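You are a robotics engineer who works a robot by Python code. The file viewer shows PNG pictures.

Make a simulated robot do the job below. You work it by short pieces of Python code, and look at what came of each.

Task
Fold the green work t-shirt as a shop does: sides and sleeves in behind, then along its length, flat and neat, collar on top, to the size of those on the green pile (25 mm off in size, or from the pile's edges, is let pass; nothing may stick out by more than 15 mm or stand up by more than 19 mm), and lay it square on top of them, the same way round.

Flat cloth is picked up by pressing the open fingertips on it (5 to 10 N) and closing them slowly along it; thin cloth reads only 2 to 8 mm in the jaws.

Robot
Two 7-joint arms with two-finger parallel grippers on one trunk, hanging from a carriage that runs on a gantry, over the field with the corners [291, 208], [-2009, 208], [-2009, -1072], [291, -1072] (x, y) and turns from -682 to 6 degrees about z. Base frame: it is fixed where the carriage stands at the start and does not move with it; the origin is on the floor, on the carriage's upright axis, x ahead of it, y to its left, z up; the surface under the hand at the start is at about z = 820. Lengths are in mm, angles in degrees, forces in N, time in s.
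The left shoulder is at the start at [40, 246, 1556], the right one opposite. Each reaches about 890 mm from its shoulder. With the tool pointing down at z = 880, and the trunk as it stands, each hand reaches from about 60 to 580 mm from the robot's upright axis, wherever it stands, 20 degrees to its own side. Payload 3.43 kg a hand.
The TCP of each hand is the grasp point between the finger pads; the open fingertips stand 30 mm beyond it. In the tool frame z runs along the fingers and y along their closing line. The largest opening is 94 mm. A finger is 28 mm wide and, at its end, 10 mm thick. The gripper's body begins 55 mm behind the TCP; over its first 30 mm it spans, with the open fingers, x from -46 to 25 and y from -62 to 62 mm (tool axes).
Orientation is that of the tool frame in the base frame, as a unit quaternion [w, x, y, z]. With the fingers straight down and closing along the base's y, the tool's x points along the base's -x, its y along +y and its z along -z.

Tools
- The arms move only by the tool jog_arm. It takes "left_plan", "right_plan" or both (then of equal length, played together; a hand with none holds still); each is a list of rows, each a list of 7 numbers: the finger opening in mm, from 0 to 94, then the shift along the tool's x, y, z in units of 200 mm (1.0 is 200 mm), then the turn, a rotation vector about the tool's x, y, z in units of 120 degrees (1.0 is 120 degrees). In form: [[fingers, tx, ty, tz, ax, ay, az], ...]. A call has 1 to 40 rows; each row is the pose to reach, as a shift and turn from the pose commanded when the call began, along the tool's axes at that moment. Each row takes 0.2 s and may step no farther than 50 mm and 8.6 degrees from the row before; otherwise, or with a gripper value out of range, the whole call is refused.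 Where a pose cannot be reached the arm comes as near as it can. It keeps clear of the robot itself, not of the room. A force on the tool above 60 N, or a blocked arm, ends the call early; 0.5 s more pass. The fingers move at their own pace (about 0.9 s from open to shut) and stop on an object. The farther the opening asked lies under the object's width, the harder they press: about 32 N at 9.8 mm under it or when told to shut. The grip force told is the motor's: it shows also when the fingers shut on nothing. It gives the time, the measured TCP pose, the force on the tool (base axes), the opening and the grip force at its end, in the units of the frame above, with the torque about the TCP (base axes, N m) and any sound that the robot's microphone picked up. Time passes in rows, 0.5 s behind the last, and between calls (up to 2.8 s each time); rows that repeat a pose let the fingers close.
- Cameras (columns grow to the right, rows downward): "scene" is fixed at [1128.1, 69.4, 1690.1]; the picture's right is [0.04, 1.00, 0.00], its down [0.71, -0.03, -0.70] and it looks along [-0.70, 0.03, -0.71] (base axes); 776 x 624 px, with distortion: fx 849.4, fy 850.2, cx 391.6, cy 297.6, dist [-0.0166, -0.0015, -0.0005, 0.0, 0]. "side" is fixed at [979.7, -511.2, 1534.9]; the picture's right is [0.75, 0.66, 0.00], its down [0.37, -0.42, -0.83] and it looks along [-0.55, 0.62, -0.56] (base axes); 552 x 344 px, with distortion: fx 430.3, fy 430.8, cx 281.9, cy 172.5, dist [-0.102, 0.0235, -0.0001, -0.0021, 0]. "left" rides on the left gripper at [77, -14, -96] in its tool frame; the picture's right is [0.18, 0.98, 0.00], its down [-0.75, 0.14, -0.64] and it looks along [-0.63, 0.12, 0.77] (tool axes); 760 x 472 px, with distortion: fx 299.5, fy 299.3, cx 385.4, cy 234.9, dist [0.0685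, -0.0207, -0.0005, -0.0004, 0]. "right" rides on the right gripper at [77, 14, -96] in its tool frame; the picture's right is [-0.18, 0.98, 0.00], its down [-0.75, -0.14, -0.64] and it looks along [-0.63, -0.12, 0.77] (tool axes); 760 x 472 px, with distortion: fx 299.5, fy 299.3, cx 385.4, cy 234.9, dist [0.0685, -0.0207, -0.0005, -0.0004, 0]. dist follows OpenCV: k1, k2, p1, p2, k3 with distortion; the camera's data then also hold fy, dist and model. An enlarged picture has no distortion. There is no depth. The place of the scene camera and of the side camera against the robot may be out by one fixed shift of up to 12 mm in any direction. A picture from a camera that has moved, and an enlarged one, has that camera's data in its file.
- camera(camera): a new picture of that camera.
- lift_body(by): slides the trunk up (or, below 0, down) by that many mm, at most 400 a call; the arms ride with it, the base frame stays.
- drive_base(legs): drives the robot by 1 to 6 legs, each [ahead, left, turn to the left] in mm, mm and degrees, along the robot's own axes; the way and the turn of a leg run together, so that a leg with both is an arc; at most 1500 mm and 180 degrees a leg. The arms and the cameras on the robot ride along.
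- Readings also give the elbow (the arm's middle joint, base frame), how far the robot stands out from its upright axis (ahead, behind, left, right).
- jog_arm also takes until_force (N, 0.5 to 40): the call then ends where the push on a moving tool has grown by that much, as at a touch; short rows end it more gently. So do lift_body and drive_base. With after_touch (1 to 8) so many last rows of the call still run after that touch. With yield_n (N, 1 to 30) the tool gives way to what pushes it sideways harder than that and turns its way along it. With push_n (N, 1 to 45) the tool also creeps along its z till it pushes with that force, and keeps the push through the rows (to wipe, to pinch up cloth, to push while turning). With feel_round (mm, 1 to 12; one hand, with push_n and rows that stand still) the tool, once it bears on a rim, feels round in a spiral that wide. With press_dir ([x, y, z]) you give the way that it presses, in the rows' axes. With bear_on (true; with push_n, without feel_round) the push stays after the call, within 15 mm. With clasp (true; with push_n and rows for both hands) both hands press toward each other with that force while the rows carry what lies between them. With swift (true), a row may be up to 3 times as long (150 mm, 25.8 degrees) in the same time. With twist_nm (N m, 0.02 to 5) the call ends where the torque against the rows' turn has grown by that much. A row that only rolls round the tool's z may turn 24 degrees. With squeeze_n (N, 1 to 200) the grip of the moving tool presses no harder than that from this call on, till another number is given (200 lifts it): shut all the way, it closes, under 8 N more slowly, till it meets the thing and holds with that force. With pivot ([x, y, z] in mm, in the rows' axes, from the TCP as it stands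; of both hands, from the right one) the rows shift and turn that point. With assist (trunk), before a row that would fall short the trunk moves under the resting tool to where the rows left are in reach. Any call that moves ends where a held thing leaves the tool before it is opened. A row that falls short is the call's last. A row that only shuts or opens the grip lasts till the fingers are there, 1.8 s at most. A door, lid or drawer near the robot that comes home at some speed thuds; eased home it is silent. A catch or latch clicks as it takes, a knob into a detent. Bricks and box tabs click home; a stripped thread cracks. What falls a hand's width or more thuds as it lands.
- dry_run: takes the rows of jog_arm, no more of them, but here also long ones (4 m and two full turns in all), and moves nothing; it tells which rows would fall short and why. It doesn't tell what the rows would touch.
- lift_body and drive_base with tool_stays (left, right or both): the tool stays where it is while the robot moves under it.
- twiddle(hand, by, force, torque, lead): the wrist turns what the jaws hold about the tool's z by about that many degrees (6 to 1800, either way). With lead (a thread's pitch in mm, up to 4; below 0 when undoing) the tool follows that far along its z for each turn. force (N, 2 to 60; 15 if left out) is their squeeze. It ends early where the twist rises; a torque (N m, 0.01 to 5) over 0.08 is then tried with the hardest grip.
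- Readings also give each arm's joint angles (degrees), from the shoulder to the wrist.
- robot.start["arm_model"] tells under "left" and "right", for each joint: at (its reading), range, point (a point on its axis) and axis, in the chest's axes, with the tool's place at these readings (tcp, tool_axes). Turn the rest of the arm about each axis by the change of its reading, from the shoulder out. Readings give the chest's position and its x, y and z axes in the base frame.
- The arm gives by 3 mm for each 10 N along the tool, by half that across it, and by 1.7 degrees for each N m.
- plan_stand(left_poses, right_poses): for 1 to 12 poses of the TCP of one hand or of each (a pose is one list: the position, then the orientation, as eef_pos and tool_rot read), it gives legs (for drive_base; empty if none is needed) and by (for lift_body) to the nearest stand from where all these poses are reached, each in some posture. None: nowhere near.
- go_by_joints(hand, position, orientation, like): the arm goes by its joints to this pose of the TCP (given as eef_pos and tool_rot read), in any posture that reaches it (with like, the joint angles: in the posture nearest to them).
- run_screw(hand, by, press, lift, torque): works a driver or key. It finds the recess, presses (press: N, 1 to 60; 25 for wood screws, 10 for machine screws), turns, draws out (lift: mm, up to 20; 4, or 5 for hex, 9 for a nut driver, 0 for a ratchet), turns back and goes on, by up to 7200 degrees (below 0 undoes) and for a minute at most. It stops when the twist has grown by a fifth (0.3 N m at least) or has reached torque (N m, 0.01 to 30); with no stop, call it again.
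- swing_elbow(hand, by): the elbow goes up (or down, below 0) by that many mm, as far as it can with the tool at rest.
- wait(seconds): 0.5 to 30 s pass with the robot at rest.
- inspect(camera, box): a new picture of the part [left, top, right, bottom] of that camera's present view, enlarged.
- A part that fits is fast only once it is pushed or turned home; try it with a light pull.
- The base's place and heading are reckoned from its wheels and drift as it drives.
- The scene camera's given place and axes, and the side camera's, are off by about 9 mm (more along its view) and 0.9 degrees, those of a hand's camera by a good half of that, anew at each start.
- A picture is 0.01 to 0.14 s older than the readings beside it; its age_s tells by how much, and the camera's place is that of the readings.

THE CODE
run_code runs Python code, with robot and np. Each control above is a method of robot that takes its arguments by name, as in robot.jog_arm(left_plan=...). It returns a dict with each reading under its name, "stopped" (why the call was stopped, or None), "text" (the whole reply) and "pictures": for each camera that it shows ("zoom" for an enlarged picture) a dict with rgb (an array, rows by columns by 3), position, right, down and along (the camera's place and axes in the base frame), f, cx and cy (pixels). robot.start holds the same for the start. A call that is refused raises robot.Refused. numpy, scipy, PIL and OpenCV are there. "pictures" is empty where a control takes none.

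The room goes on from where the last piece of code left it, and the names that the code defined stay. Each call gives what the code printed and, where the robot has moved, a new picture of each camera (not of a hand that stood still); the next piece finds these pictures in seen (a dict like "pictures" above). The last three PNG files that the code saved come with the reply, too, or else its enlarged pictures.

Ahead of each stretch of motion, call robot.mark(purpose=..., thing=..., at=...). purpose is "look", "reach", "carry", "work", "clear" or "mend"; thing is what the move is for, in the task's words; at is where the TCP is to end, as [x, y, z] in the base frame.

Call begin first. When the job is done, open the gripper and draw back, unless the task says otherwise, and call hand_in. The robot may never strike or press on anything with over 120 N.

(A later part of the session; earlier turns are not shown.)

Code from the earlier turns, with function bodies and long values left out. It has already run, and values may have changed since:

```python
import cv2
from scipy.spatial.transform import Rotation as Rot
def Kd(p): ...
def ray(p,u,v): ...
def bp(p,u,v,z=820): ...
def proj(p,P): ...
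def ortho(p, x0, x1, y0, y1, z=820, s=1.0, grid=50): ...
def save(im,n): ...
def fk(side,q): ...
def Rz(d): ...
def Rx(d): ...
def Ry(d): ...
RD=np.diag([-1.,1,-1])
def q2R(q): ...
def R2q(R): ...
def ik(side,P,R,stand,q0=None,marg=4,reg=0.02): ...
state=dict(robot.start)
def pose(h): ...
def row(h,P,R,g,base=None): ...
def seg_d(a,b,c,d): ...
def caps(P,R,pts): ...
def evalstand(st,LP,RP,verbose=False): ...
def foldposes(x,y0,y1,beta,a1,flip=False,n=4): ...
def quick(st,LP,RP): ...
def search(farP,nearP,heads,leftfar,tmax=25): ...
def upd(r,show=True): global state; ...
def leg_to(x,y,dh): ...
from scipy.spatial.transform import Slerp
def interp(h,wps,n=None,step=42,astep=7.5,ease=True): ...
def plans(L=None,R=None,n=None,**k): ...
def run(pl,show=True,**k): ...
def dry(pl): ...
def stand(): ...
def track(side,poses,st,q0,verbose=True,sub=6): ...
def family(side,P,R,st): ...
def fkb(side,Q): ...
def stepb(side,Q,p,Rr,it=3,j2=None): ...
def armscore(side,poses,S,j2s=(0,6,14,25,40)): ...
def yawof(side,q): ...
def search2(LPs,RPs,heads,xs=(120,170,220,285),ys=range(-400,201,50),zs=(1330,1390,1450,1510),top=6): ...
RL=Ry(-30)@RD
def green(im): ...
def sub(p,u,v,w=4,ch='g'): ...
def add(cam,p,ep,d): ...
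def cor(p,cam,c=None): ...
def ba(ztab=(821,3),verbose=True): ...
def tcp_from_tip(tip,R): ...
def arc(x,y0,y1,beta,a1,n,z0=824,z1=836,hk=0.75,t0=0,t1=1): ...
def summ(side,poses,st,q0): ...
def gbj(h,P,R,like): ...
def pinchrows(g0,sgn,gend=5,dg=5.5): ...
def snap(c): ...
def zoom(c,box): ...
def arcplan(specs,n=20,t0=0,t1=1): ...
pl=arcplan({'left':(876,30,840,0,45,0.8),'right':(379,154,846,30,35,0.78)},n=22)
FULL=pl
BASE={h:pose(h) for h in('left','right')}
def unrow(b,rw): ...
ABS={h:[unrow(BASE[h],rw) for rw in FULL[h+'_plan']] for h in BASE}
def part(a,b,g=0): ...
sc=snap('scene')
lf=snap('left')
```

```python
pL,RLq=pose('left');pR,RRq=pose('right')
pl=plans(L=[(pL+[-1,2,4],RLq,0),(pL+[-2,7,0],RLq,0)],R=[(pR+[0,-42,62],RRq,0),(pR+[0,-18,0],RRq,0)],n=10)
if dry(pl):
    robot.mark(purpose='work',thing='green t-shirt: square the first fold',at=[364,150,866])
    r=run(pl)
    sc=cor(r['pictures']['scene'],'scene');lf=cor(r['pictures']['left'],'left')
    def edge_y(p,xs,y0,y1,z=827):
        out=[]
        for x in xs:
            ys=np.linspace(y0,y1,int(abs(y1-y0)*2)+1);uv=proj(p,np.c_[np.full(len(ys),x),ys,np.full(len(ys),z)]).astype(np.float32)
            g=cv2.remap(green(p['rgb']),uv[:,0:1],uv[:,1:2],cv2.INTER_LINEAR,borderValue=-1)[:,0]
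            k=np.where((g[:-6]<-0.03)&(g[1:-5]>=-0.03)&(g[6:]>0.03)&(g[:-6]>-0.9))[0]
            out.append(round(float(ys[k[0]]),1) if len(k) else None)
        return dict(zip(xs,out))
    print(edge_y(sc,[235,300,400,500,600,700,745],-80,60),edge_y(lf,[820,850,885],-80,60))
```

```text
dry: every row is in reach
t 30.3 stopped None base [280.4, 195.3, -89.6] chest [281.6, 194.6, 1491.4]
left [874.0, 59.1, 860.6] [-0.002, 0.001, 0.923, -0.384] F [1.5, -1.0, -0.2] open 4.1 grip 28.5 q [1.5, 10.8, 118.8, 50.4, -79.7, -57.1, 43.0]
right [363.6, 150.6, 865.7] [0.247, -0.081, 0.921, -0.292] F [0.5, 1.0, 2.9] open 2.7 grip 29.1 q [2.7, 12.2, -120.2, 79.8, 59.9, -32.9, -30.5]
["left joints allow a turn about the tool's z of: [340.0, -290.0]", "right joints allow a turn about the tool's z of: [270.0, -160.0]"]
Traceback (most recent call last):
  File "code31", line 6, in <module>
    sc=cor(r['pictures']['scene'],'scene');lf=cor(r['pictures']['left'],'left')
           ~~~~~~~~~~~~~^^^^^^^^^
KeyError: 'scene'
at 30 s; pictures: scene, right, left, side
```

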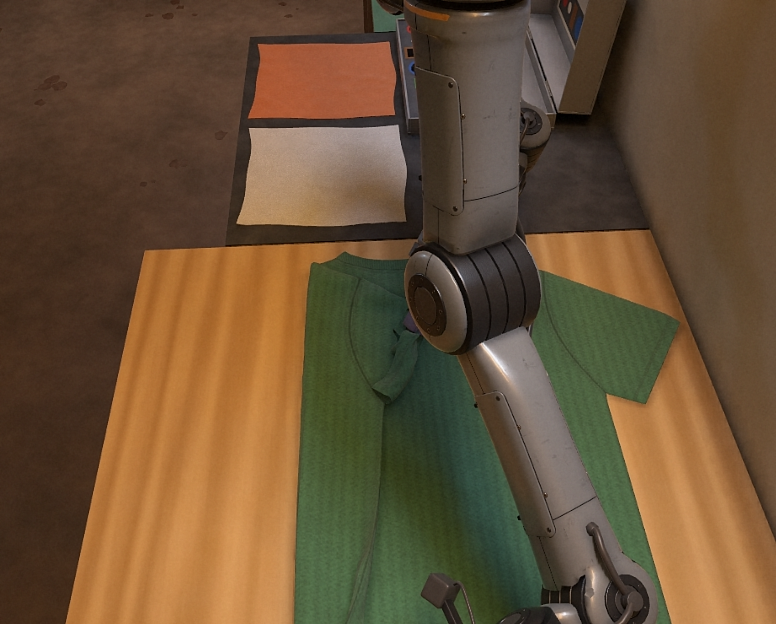

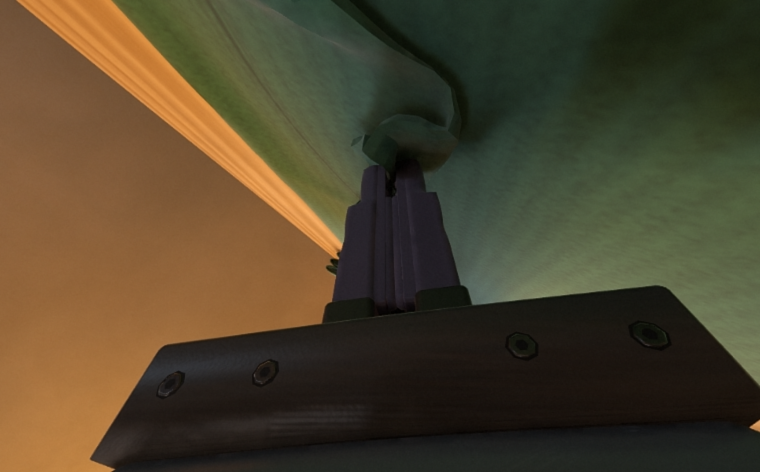

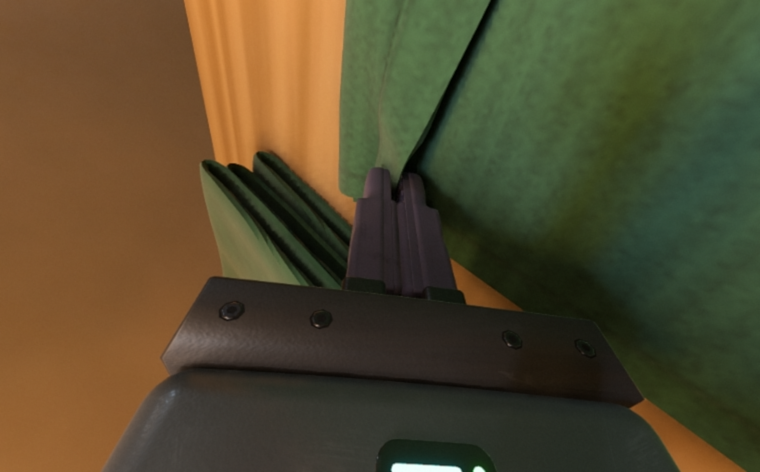

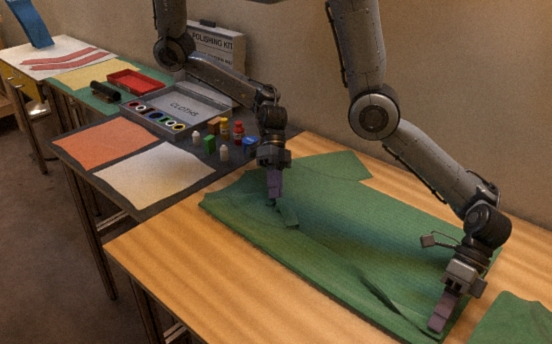

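```python
def edge_y(p,xs,y0,y1,z=827):
    out=[]
    for x in xs:
        ys=np.linspace(y0,y1,int(abs(y1-y0)*2)+1);uv=proj(p,np.c_[np.full(len(ys),x),ys,np.full(len(ys),z)]).astype(np.float32)
        g=cv2.remap(green(p['rgb']),uv[:,0:1],uv[:,1:2],cv2.INTER_LINEAR,borderValue=-1)[:,0]
        k=np.where((g[:-6]<-0.03)&(g[1:-5]>=-0.03)&(g[6:]>0.03)&(g[:-6]>-0.9))[0]
        out.append(round(float(ys[k[0]]),1) if len(k) else None)
    return dict(zip(xs,out))
print(edge_y(cor(seen['scene'],'scene'),[235,300,400,500,600,700,745],-80,60),edge_y(cor(seen['left'],'left'),[820,850,885],-80,60))
pL,RLq=pose('left');pR,RRq=pose('right')
def rowsof(h,lst): return [row(h,P,R,g) for P,R,g in lst]
RL2=Rx(-25)@RD;RR2=Rx(-22)@RL
def mix(A,B,t): return Slerp([0,1],Rot.from_matrix([A,B]))(t).as_matrix()
Ls=[(pL+[0,0,1],RLq,0),(pL+[0,0,2],RLq,22),(pL+[0,0,3],RLq,26),(pL+[0,0,4],RLq,26),(pL+[0,6,4],RLq,26)]+[(pL+[0,6+18*k,4+1.7*k*k],mix(RLq,RL2,(k/6)**2),26+3*k) for k in range(1,7)]
Rs=[(pR+[0,9,2],RRq,0),(pR+[0,14,3],RRq,22),(pR+[0,14,4],RRq,26),(pR+[0,14,5],RRq,26),(pR+[0,20,5],RRq,26)]+[(pR+[0,20+18*k,5+1.7*k*k],mix(RRq,RR2,(k/6)**2),26+3*k) for k in range(1,7)]
pl=dict(left_plan=rowsof('left',Ls),right_plan=rowsof('right',Rs))
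if dry(pl):
    robot.mark(purpose='clear',thing='green t-shirt',at=[float(v) for v in Ls[-1][0]])
    r=run(pl)
```

```text
{235: -4.0, 300: -8.0, 400: -9.5, 500: -12.0, 600: -13.5, 700: -14.0, 745: -14.0} {820: -21.0, 850: -20.0, 885: -16.0}
dry: every row is in reach
t 34.9 stopped None base [280.4, 195.3, -89.6] chest [281.7, 194.4, 1491.7]
left [873.7, 172.7, 925.9] [0.0, -0.003, 0.976, -0.219] F [1.9, -0.2, -2.1] open 44.3 grip 0.2 q [-25.9, 5.1, 88.4, 78.9, -83.8, -38.2, 82.5]
right [363.8, 277.8, 931.6] [0.257, -0.046, 0.947, -0.185] F [-1.2, 1.6, 0.0] open 43.7 grip 0.1 q [-8.0, 13.7, -123.0, 91.4, 67.5, -37.8, -38.9]
["left joints allow a turn about the tool's z of: [280.0, -90.0]", "right joints allow a turn about the tool's z of: [260.0, -140.0]"]
at 35 s; pictures: scene, right, left, side
```

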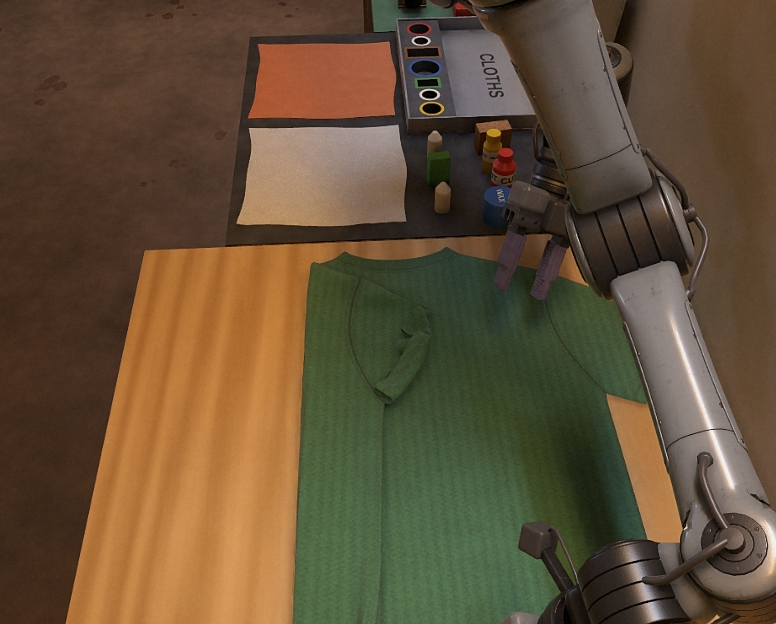

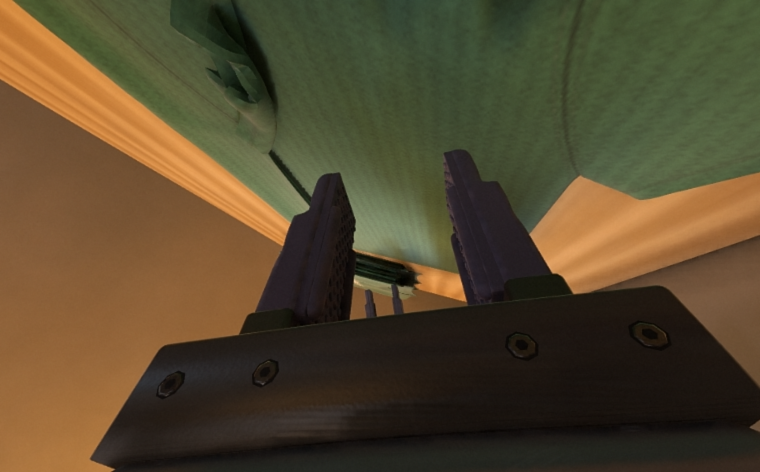

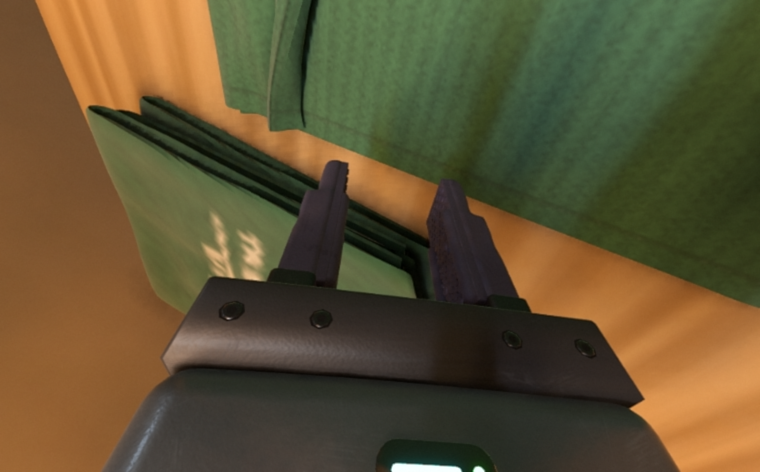

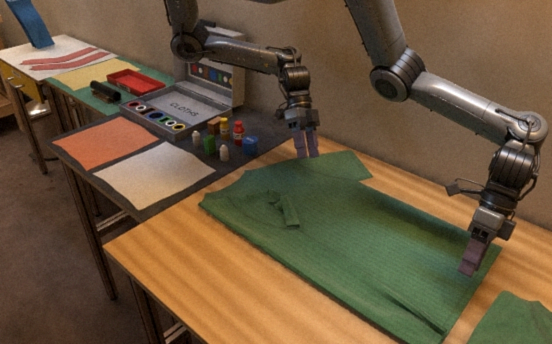

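```python
a=zoom('scene',[320,270,480,420]);b=zoom('right',[130,0,370,170]);c=zoom('left',[180,0,420,160]);d=zoom('side',[230,165,330,245]);e=zoom('side',[360,260,480,344])
save(a['rgb'],'a.png');save(np.vstack([b['rgb'],c['rgb']]),'b.png');save(np.vstack([d['rgb'],e['rgb']]),'c.png')
```

```text
at 35 s; pictures: a.png, b.png, c.png
```

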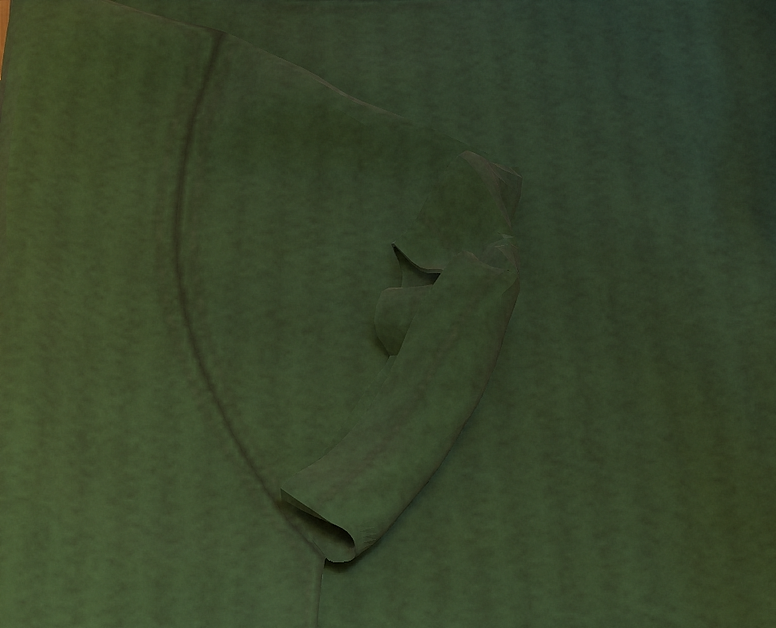

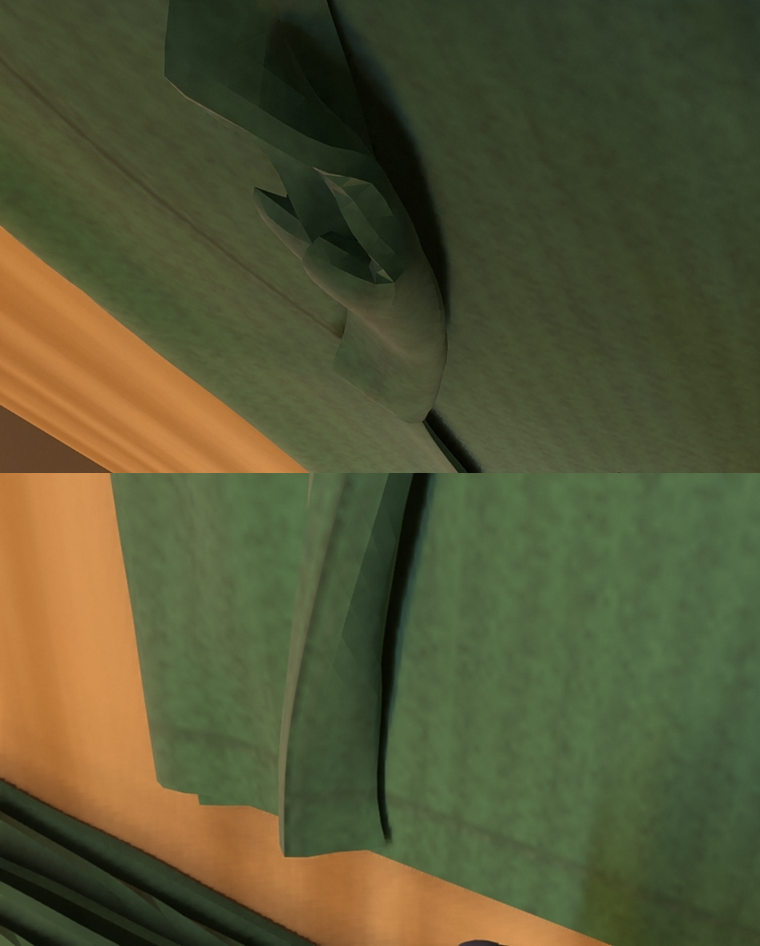

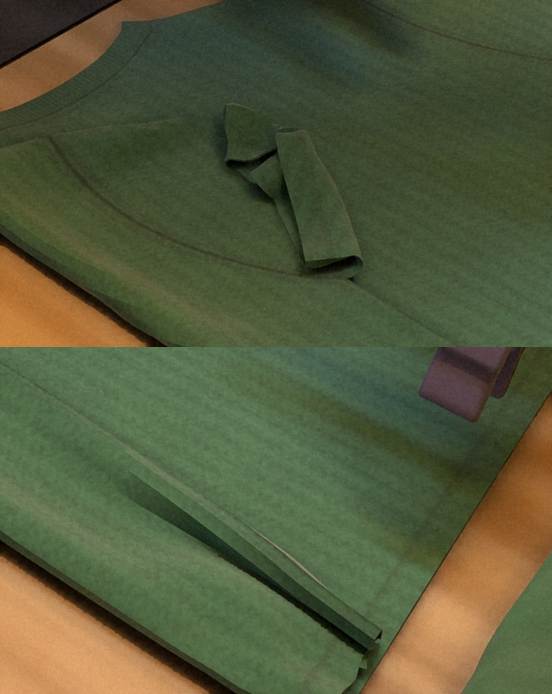

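```python
def enh(im,g=2.2):
    f=im.astype(np.float32);m=cv2.GaussianBlur(f,(0,0),40)
    return np.clip((f-m)*g+m*1.25,0,255).astype(np.uint8)
save(enh(ortho(a,270,520,20,240,z=832,s=3.5)),'o1.png')
save(enh(ortho(snap('left'),780,930,-40,180,z=830,s=3.5)),'o2.png')
save(enh(ortho(e,660,930,-40,180,z=835,s=3.5)),'o3.png')
def tri(obs):
    A=np.zeros((3,3));bb=np.zeros(3)
    for p,u,v in obs:
        d_=ray(p,u,v);d_/=np.linalg.norm(d_);M=np.eye(3)-np.outer(d_,d_);A+=M;bb+=M@p['position']
    X=np.linalg.solve(A,bb);return X,[np.round(proj(p,X)[0]-[u,v],1) for p,u,v in obs]
print('cuff low corner',tri([(a,281,490),(d,305,263)]))
print('hem corner',tri([(c,285,857-473),(e,381,633-347)]))
```

```text
cuff low corner (array([464.3,  80.4, 838. ]), [array([-0.1,  2.1]), array([-0.7, -1.1])])
hem corner (array([893.8,  44. , 851.4]), [array([0.4, 2. ]), array([-1. , -0.3])])
at 35 s; pictures: o1.png, o2.png, o3.png
```

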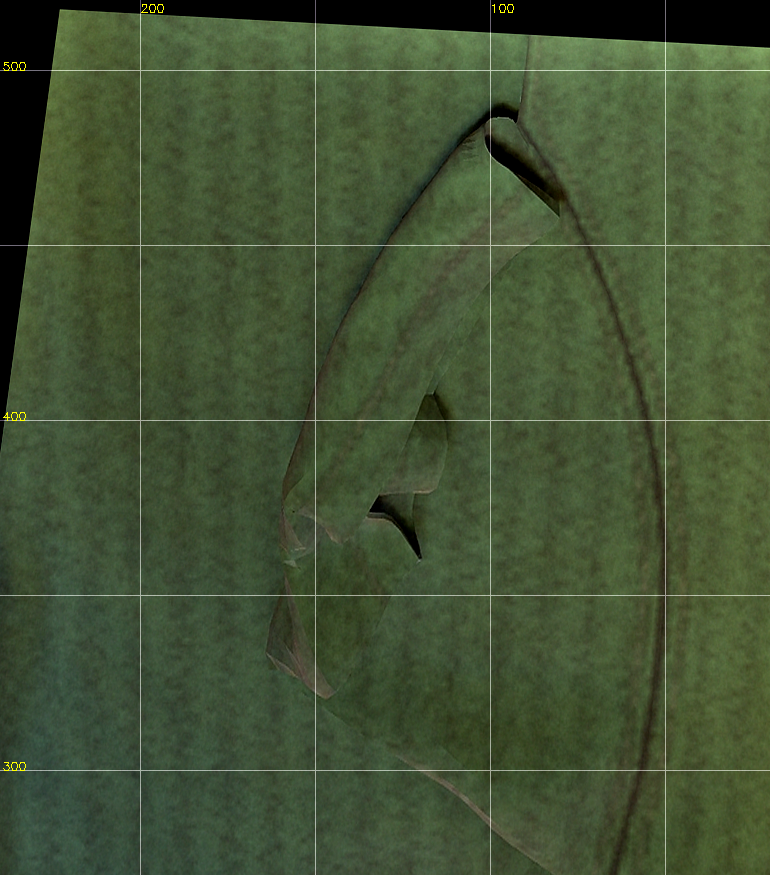

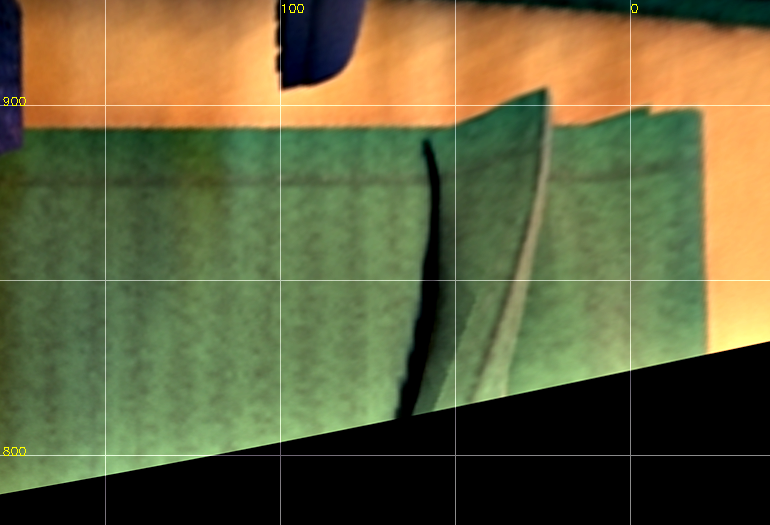

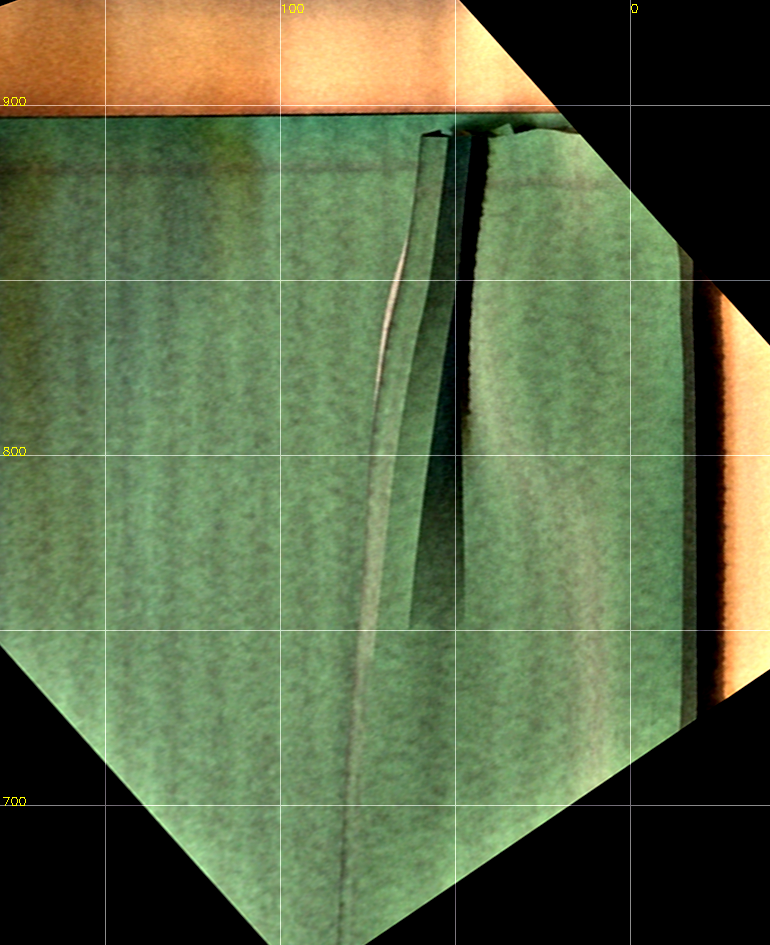

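```python
def tcp_c(c,R):
    # TCP so that the lowest fingertip corner is at c
    s=-np.sign(R[2,0]) if abs(R[2,0])>0.03 else 0
    return np.array(c,float)-R[:,2]*30-R[:,0]*12*s
Lw=[(tcp_c([868,60,880],RD),RD,0),(tcp_c([868,20,850],RD),RD,0),(tcp_c([868,20,834],RD),RD,0)]
Rw=[(tcp_c([392,120,880],RL),RL,0),(tcp_c([392,72,848],RL),RL,0),(tcp_c([392,72,831],RL),RL,0)]
pl=plans(L=Lw,R=Rw,n=10)
L2=[(tcp_c([868,20+10*k,834-min(k,4)],RD),RD,0) for k in range(1,11)]+[(tcp_c([868,128+10*k,832+10*k],RD),RD,0) for k in range(0,4)]
R2=[(tcp_c([392+4*k,72+12*k,829.5],RL),RL,0) for k in range(1,11)]+[(tcp_c([434,200+5*k,832+12*k],RL),RL,0) for k in range(0,4)]
pl['left_plan']+=rowsof('left',L2);pl['right_plan']+=rowsof('right',R2)
if dry(pl):
    robot.mark(purpose='mend',thing='green t-shirt: smooth the curled cuff and hem corner',at=[868,158,892])
    r=run(pl)
```

```text
dry: every row is in reach
t 40.2 stopped None base [280.4, 195.3, -89.6] chest [281.6, 194.5, 1491.9]
left [868.1, 158.6, 891.9] [0.001, 0.003, 1.0, 0.002] F [0.8, -1.8, -1.6] open 0.0 grip 24.4 q [-38.0, 16.3, 55.1, 83.6, -67.9, -47.3, 105.5]
right [429.0, 215.3, 899.8] [0.259, 0.0, 0.966, -0.001] F [0.2, 2.5, -1.1] open 0.0 grip 24.9 q [-3.8, 13.4, -97.5, 93.3, 13.6, -49.6, -6.7]
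["left joints allow a turn about the tool's z of: [320.0, -300.0]", "right joints allow a turn about the tool's z of: [150.0, -250.0]"]
at 40 s; pictures: scene, right, left, side
```

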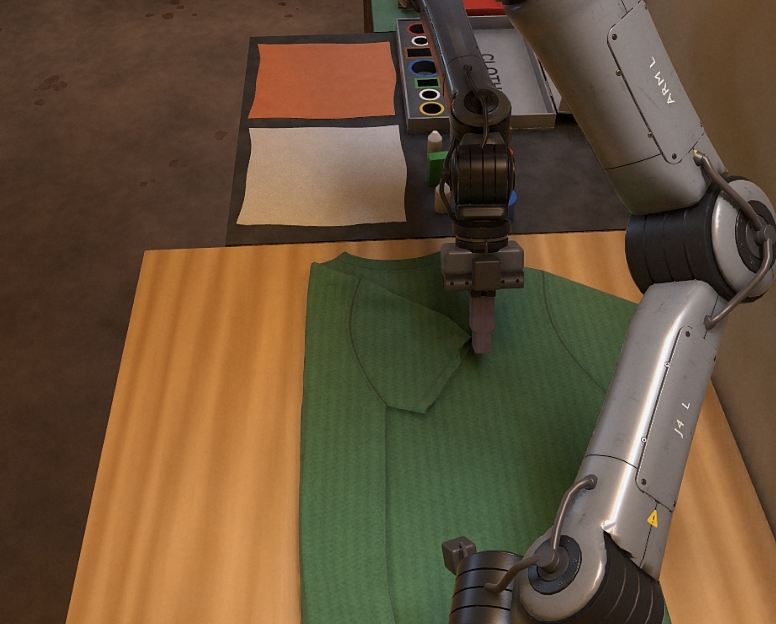

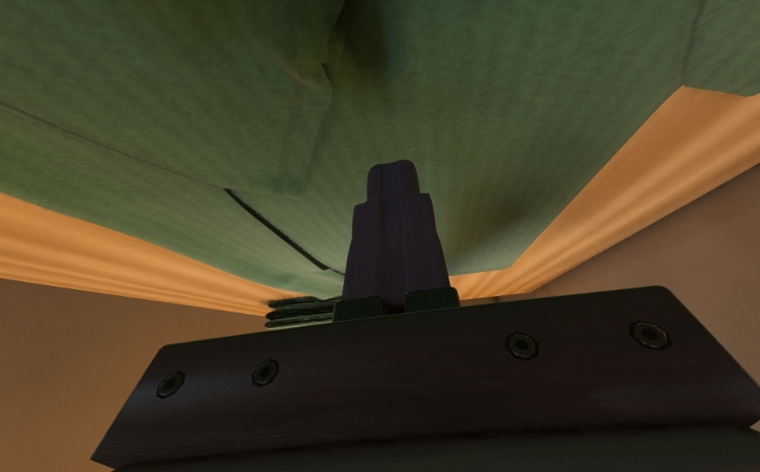

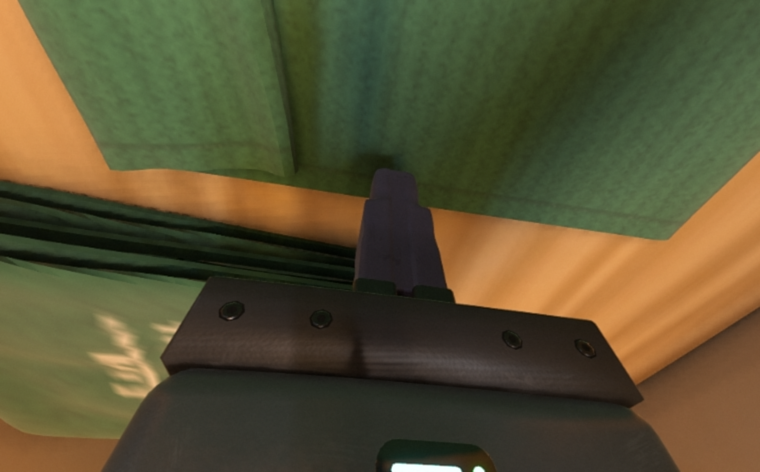

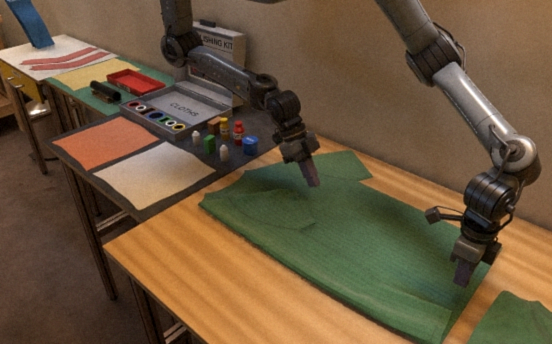

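```python
sc=cor(seen['scene'],'scene');lf=cor(seen['left'],'left');sd=cor(seen['side'],'side')
print(edge_y(sc,[235,300,400,500,600,700,745],-80,60),edge_y(lf,[820,850,870,885],-80,60),edge_y(sd,[300,500,600,700,800,850],-80,60))
print(edge_y(lf,[840,860,885],440,300,823),edge_y(sd,[520,600,700,800],440,300,823))
d=zoom('side',[230,165,350,245]);e=zoom('side',[340,250,480,344])
save(np.vstack([enh(d['rgb']),enh(e['rgb'])]),'c.png')
save(enh(ortho(lf,760,960,-60,420,z=826,s=2.2),1.5),'o2.png')
save(enh(ortho(sc,150,800,-100,540,z=826,s=1.3),1.5),'o1.png');print(state['left_elbow'])
```

```text
{235: -4.0, 300: -7.5, 400: -9.0, 500: -11.5, 600: -11.5, 700: -8.5, 745: -6.5} {820: 12.5, 850: -4.5, 870: -2.5, 885: -1.0} {300: -5.0, 500: -11.5, 600: -11.0, 700: -7.0, 800: -0.5, 850: 3.5}
{840: 371.5, 860: 371.0, 885: 371.0} {520: None, 600: None, 700: None, 800: None}
[646.0, 338.9, 1230.0]
at 40 s; pictures: c.png, o2.png, o1.png
```

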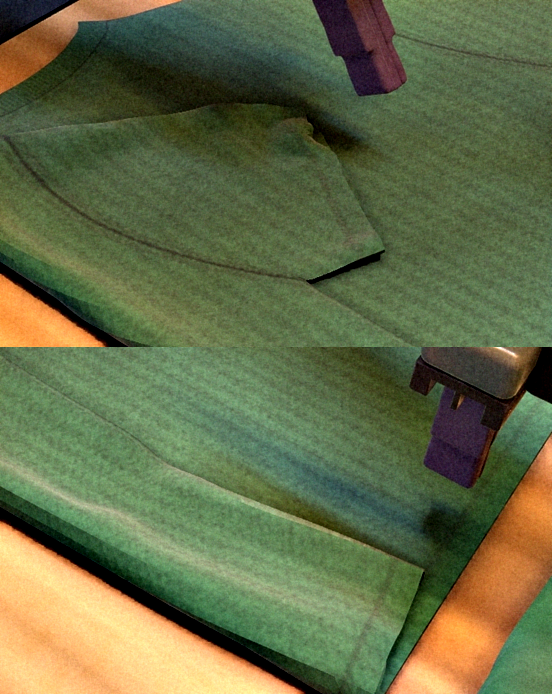

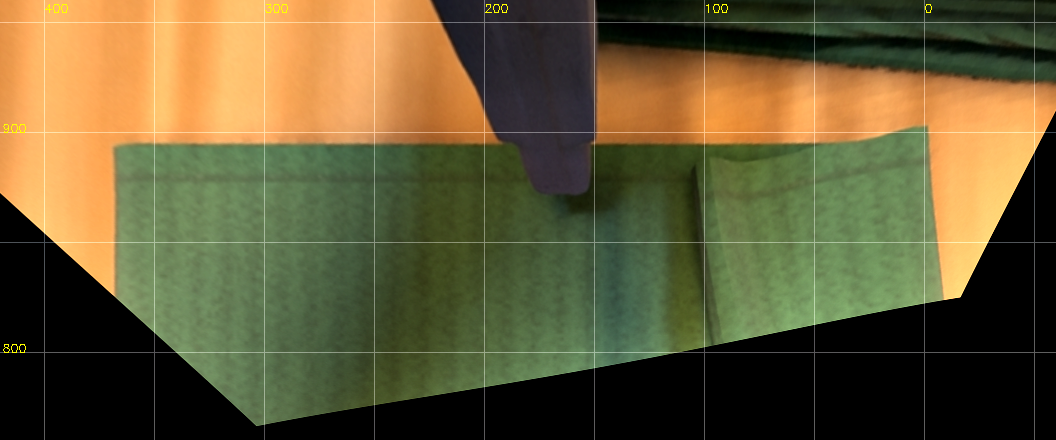

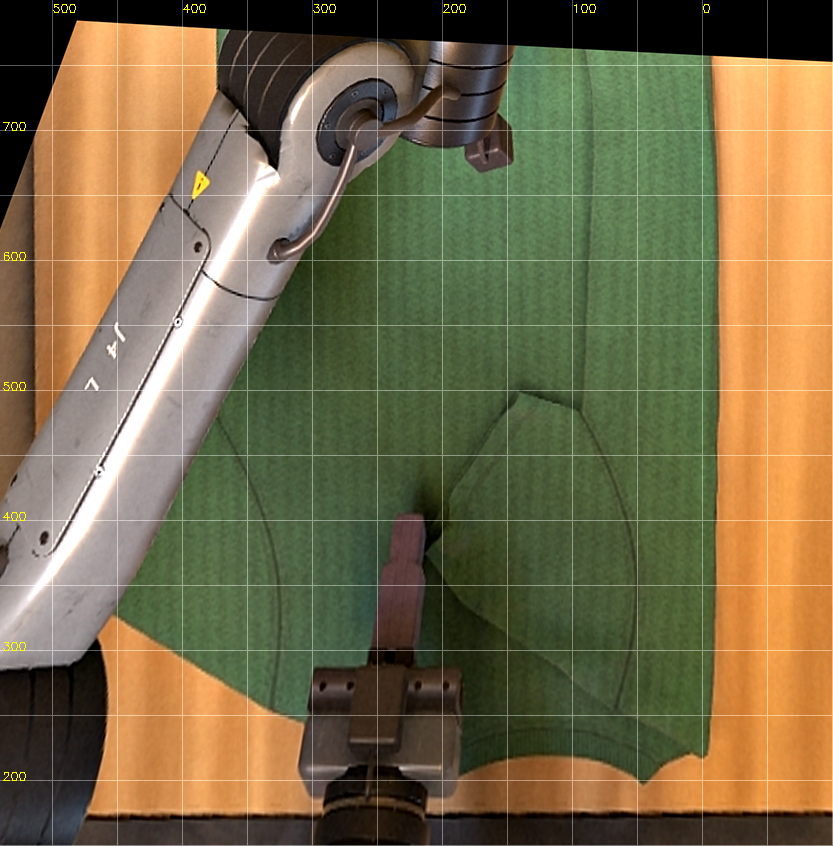

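```python
c=zoom('left',[60,60,340,234])
save(enh(c['rgb'],1.8),'a.png')
e=zoom('side',[390,280,470,344]);save(enh(e['rgb'],1.8),'b.png')
print(tri([(lf,295,175),(sd,447,307)]))
f_=zoom('right',[200,170,360,330]);save(enh(f_['rgb'],1.8),'c.png')
```

```text
(array([872.5, 106.3, 843.1]), [array([-3.5, -6.9]), array([ 2. , -0.3])])
at 40 s; pictures: a.png, b.png, c.png
```

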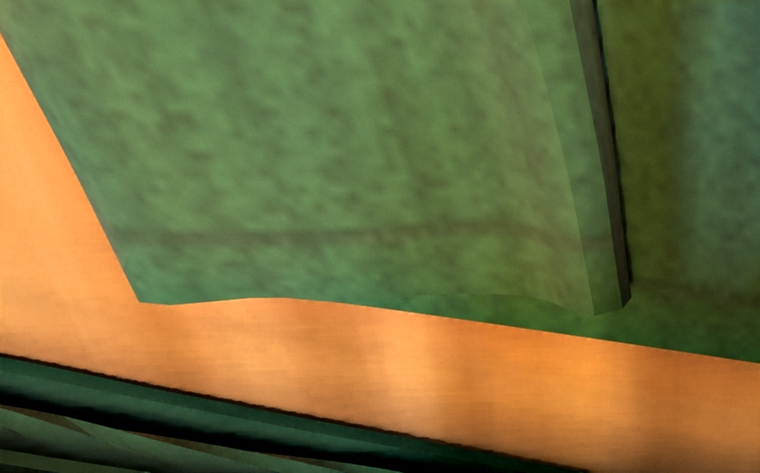

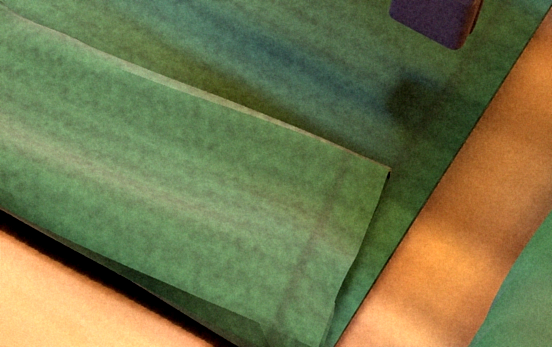

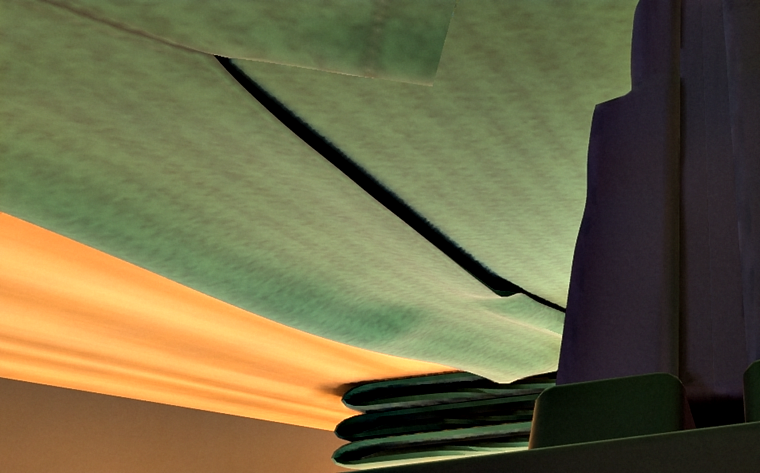

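```python
Lp=[[866,130,868],[864,95,866],[862,62,860],[860,42,851],[860,34,843],[860,27,836],[860,20,831],[860,15,829.5],[860,14,829.5],[860,14,838],[862,25,858],[864,55,878]]
Rp=[[420,200,864],[400,182,858],[382,170,848],[372,166,837],[372,170,830],[372,182,829],[372,194,829],[372,206,828.5],[372,218,828.5],[372,230,834],[372,250,852],[372,280,875]]
pl=dict(left_plan=rowsof('left',[(tcp_c(p,RD),RD,0) for p in Lp]),right_plan=rowsof('right',[(tcp_c(p,RL),RL,0) for p in Rp]))
if dry(pl):
    robot.mark(purpose='mend',thing='green t-shirt: flatten the first fold',at=[864,55,908])
    r=run(pl)
    sc=snap('scene');lf=snap('left');sd=snap('side')
    print(edge_y(sc,[235,300,400,500,600,700,745],-80,60),edge_y(lf,[820,850,870,885],-80,60),edge_y(sd,[300,500,600,700,800,850],-80,60))
```

```text
dry: every row is in reach
t 43.0 stopped None base [280.4, 195.3, -89.6] chest [281.5, 194.3, 1491.2]
left [864.4, 55.2, 907.8] [0.001, -0.002, 1.0, -0.003] F [1.3, -1.7, -1.9] open 0.0 grip 24.7 q [-25.9, 20.0, 51.5, 83.2, -75.8, -56.4, 116.9]
right [366.6, 279.2, 907.1] [0.258, 0.0, 0.966, -0.002] F [0.1, 1.9, -1.0] open 0.0 grip 25.2 q [-8.7, 21.7, -104.6, 98.9, 28.2, -45.6, -15.6]
["left joints allow a turn about the tool's z of: [350.0, -290.0]", "right joints allow a turn about the tool's z of: [250.0, -210.0]"]
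{235: -4.0, 300: -7.5, 400: -9.5, 500: -12.0, 600: -12.5, 700: -11.5, 745: None} {820: -12.5, 850: -11.0, 870: -11.0, 885: -10.0} {300: -5.5, 500: -12.0, 600: -12.5, 700: -10.5, 800: -8.0, 850: -4.5}
at 43 s; pictures: scene, right, left, side
```

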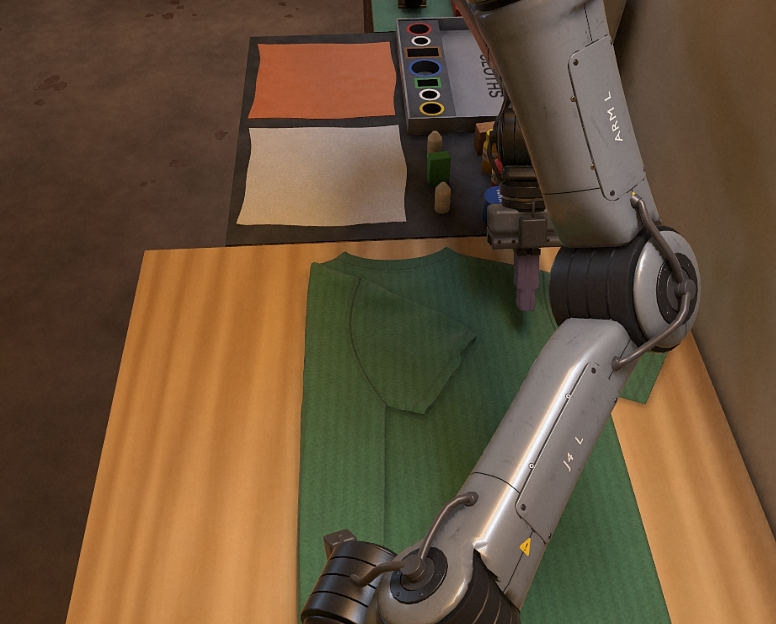

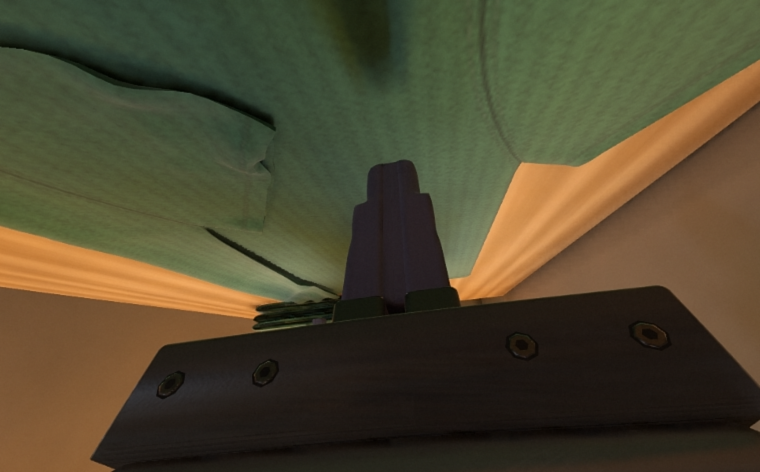

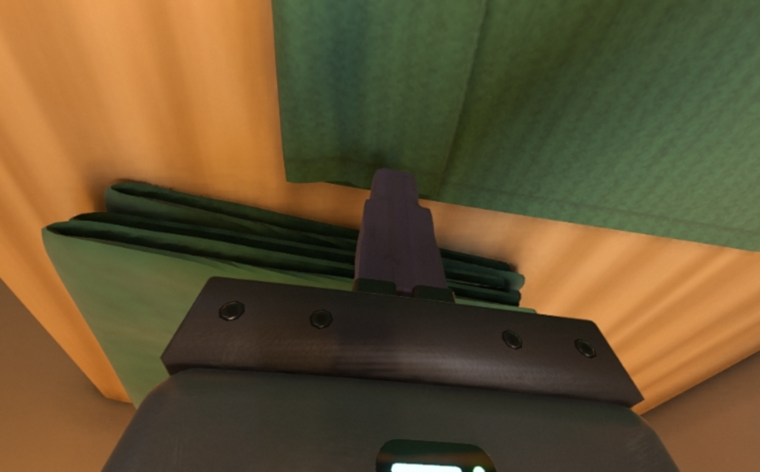

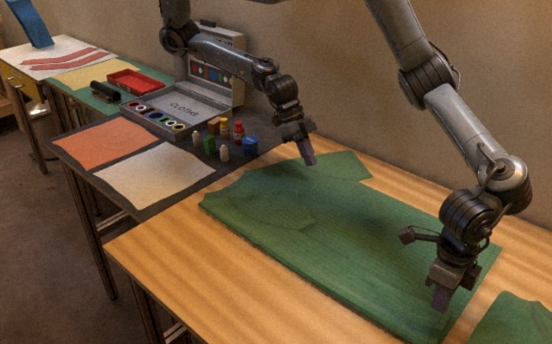

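```python
st=stand()
Lg=[([874,350,915],RD),([874,350,852],RD)]+arc(874,338,205,0,40,4)+[([874,150,862],RD),([874,150,950],RD)]
for q0 in family('left',*Lg[0],st):
    if q0[1]>-1:print(q0,*summ('left',Lg,st,q0))
Rg=[([364,452,915],RL),([364,452,855],RL)]+arc(381,440,105,30,35,6,z0=830,z1=846)+[([364,20,862],RL),([364,20,950],RL)]
print('now');track('right',Rg,st,state['right_joint angles'])
g=snap('scene');print(bp(g,*sub(g,646,404),823))
save(enh(zoom('left',[560,300,760,472])['rgb'],3),'a.png')
```

```text
[-40.2   5.   84.9  75.1 -73.9 -47.5  75. ] min [-40.2   5.   46.2  63.6 -83.  -91.3  63.1] max [-20.9  19.8  84.9  91.3 -53.1 -43.5 119.6]
[  0.7   5.  113.9  82.8  42.4 -86.  -66.5] min [ -6.3   0.6  69.6  51.8  34.2 -96.4 -66.6] max [ 16.2  10.  123.1  93.5  83.  -42.8 -51.9]
[-57.3  12.   61.6  78.3 -63.1 -27.2  91.5] min [-57.3  12.   15.5  50.6 -83.  -60.8  82.9] max [-19.4  40.   61.6  94.5 -54.2 -25.  138.7]
[  3.2  12.  116.8  77.2  67.1 -81.  -93.7] min [   3.2    5.9   96.1   55.5   49.4  -81.  -117.5] max [ 39.9  17.2 130.4  91.3  83.  -21.  -64. ]
[   8.6   20.   126.6   74.3   76.6  -70.7 -112.5] min [   8.6    8.9  110.    58.6   55.7  -70.7 -117.6] max [ 39.9  23.  137.9  91.3  83.   -8.4 -72.5]
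[  18.9   35.   146.8   74.9   74.5  -49.1 -132.3] min [  13.7   12.8  121.1   61.5   58.5  -52.5 -131.6] max [ 44.3  34.4 146.   92.2  79.2   1.  -80.3]
now
right [ -23.4   13.3 -117.    79.9   48.3  -34.7  -20.7] 0.0 [ -16.2  298.8 1188.4]
right [ -23.1    9.9 -113.7   66.9   40.   -28.   -12. ] 0.0 [   4.8  296.9 1184.6]
right [ -19.    17.6 -112.3   90.    37.6  -40.7  -16.4] 0.0 [ -40.2  271.  1181.4]
right [ -15.    23.8 -104.8  107.6   25.   -52.4  -12.6] 0.0 [ -74.1  242.7 1182. ]
right [-18.4  25.8 -78.3 116.  -17.2 -59.4   8.2] 0.0 [ -85.   246.2 1187.1]
right [-15.6  16.5 -55.6 109.4 -61.1 -54.9  33.7] 0.0 [ -36.4  224.1 1166.4]
right [ -6.4  11.  -49.5  93.6 -71.  -44.7  36.4] 0.0 [  -6.1  169.5 1153.9]
right [  0.1   6.3 -48.3  72.8 -69.  -36.1  27.5] 0.0 [  21.5  131.2 1151.9]
right [ -0.6  17.4 -64.1  89.6 -24.9 -42.2  -0.8] 0.0 [ -39.   141.6 1159.4]
right [ -2.8  19.3 -58.7 106.3 -37.7 -54.4   9.8] 0.0 [ -51.4  151.5 1162.3]
[496.4 419.8 823. ]
at 43 s; pictures: a.png
```

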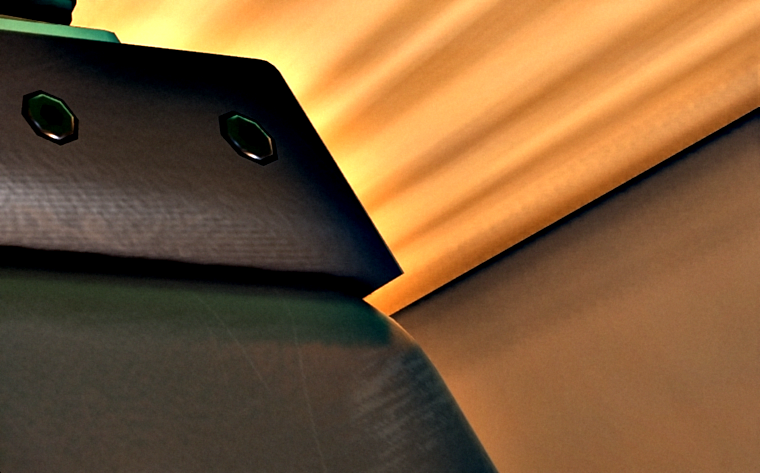

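```python
ql=ik('left',[874,350,915],RD,st,[0,3,115,82,25,-86,-52])[0];print(ql,*summ('left',Lg,st,ql))
robot.mark(purpose='reach',thing='green t-shirt second hem corner',at=[874,350,915])
r=gbj('left',[874,350,915],RD,ql)
robot.mark(purpose='reach',thing='green t-shirt second sleeve',at=[364,445,890])
pl=plans(L=[([874,350,885],RD,32)],R=[([365,380,915],RL,25),([364,445,890],RL,32)],n=7)
if dry(pl): r=run(pl)
```

```text
[  0.3   2.6 115.3  85.   25.9 -86.9 -51.5] min [-19.6  -5.5  32.5  57.1  21.6 -93.8 -52.1] max [  7.   15.6 120.8  99.1  69.8 -75.6 -15.7]
t 46.8 stopped None base [280.4, 195.3, -89.6] chest [281.6, 194.5, 1492.1]
left [874.1, 349.6, 914.5] [0.0, 0.001, 1.0, -0.001] F [1.3, -1.1, -1.8] open 0.0 grip 24.8 q [0.2, 2.2, 116.0, 85.2, 20.9, -86.9, -47.4]
right [367.2, 280.3, 907.2] [0.259, -0.001, 0.966, -0.001] F [0.2, 2.0, 0.6] open 0.0 grip 25.5 q [-8.7, 21.6, -104.6, 98.7, 28.0, -45.5, -15.5]
dry: every row is in reach
t 49.0 stopped None base [280.4, 195.3, -89.6] chest [281.6, 194.6, 1491.4]
left [874.5, 350.4, 885.6] [-0.001, 0.001, 1.0, -0.001] F [1.1, -0.3, -1.6] open 31.7 grip 0.0 q [1.0, 3.8, 118.0, 79.5, 19.4, -82.1, -47.7]
right [363.6, 444.9, 890.4] [0.258, 0.001, 0.966, 0.003] F [-0.2, 0.8, 1.3] open 32.9 grip 0.0 q [-22.5, 12.9, -114.9, 76.5, 43.7, -32.9, -17.1]
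["left joints allow a turn about the tool's z of: [270.0, -290.0]", "right joints allow a turn about the tool's z of: [240.0, -180.0]"]
at 49 s; pictures: scene, right, left, side
```

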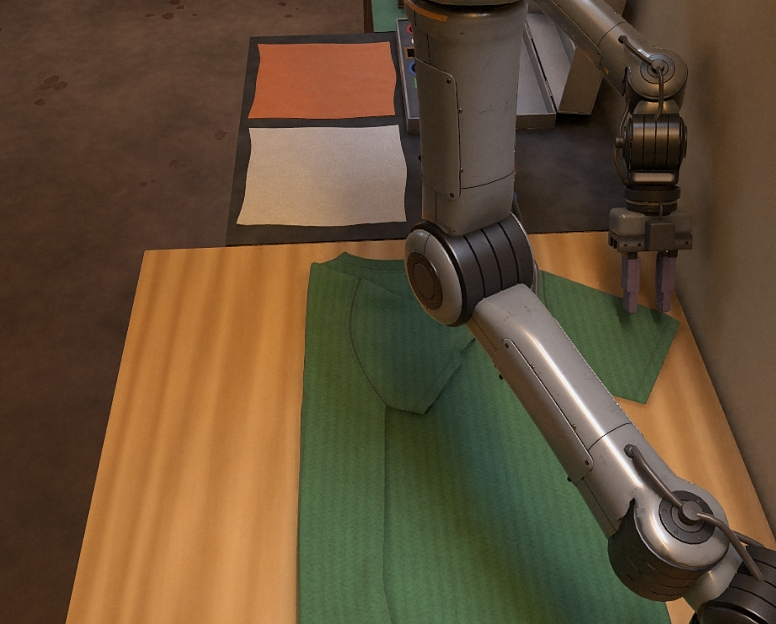

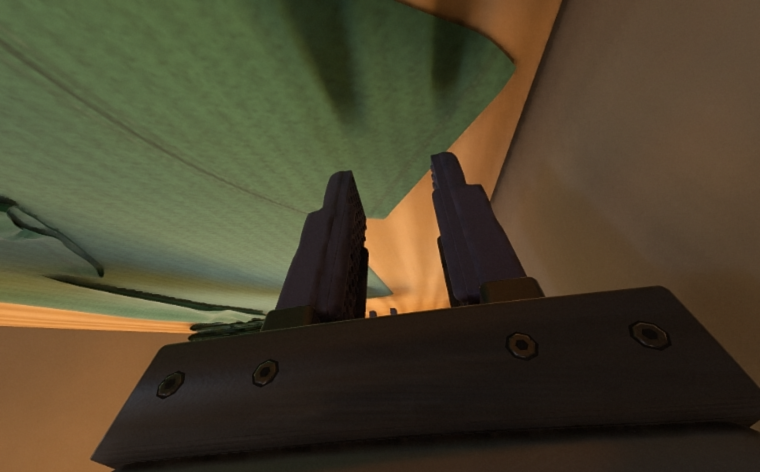

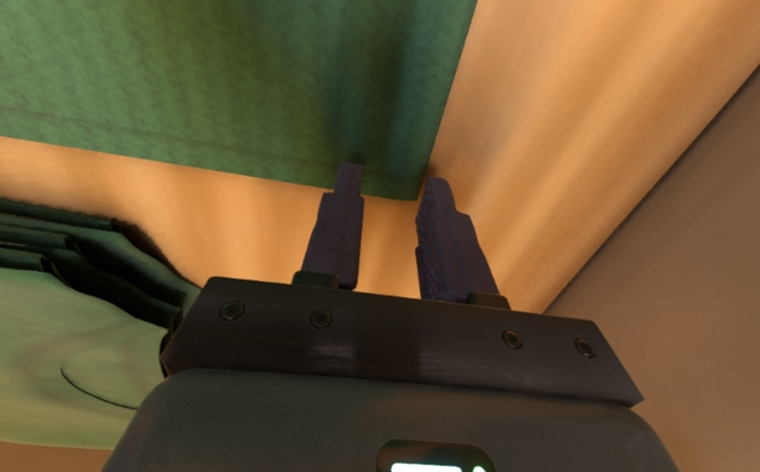

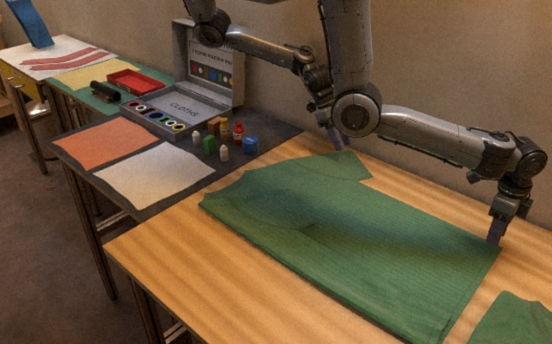

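```python
P4=dict(seen)
lf=cor(seen['left'],'left');rt=cor(seen['right'],'right')
print(bp(lf,417,200,823),bp(lf,477,0,823),bp(rt,515,67,823),bp(rt,385,218,823),'table edge',bp(rt,540,70,821),bp(rt,500,175,821))
Ls=[([874,351,852],RD,0)]*1+[(P,R,0) for P,R in arc(874,338,210,0,25,12)]
Rs=[([364,455,855],RL,0)]*1+[(P,R,0) for P,R in arc(381,442,105,30,25,12,z0=830,z1=846)]
dry(dict(left_plan=rowsof('left',Ls),right_plan=rowsof('right',Rs)))
```

```text
[895.1 374.  823. ] [793.4 373.9 823. ] [365.5 504.7 823. ] [502.  423.8 823. ] table edge [372.5 517.6 821. ] [463.4 517.3 821. ]
dry: every row is in reach
at 49 s; pictures: scene, side
```

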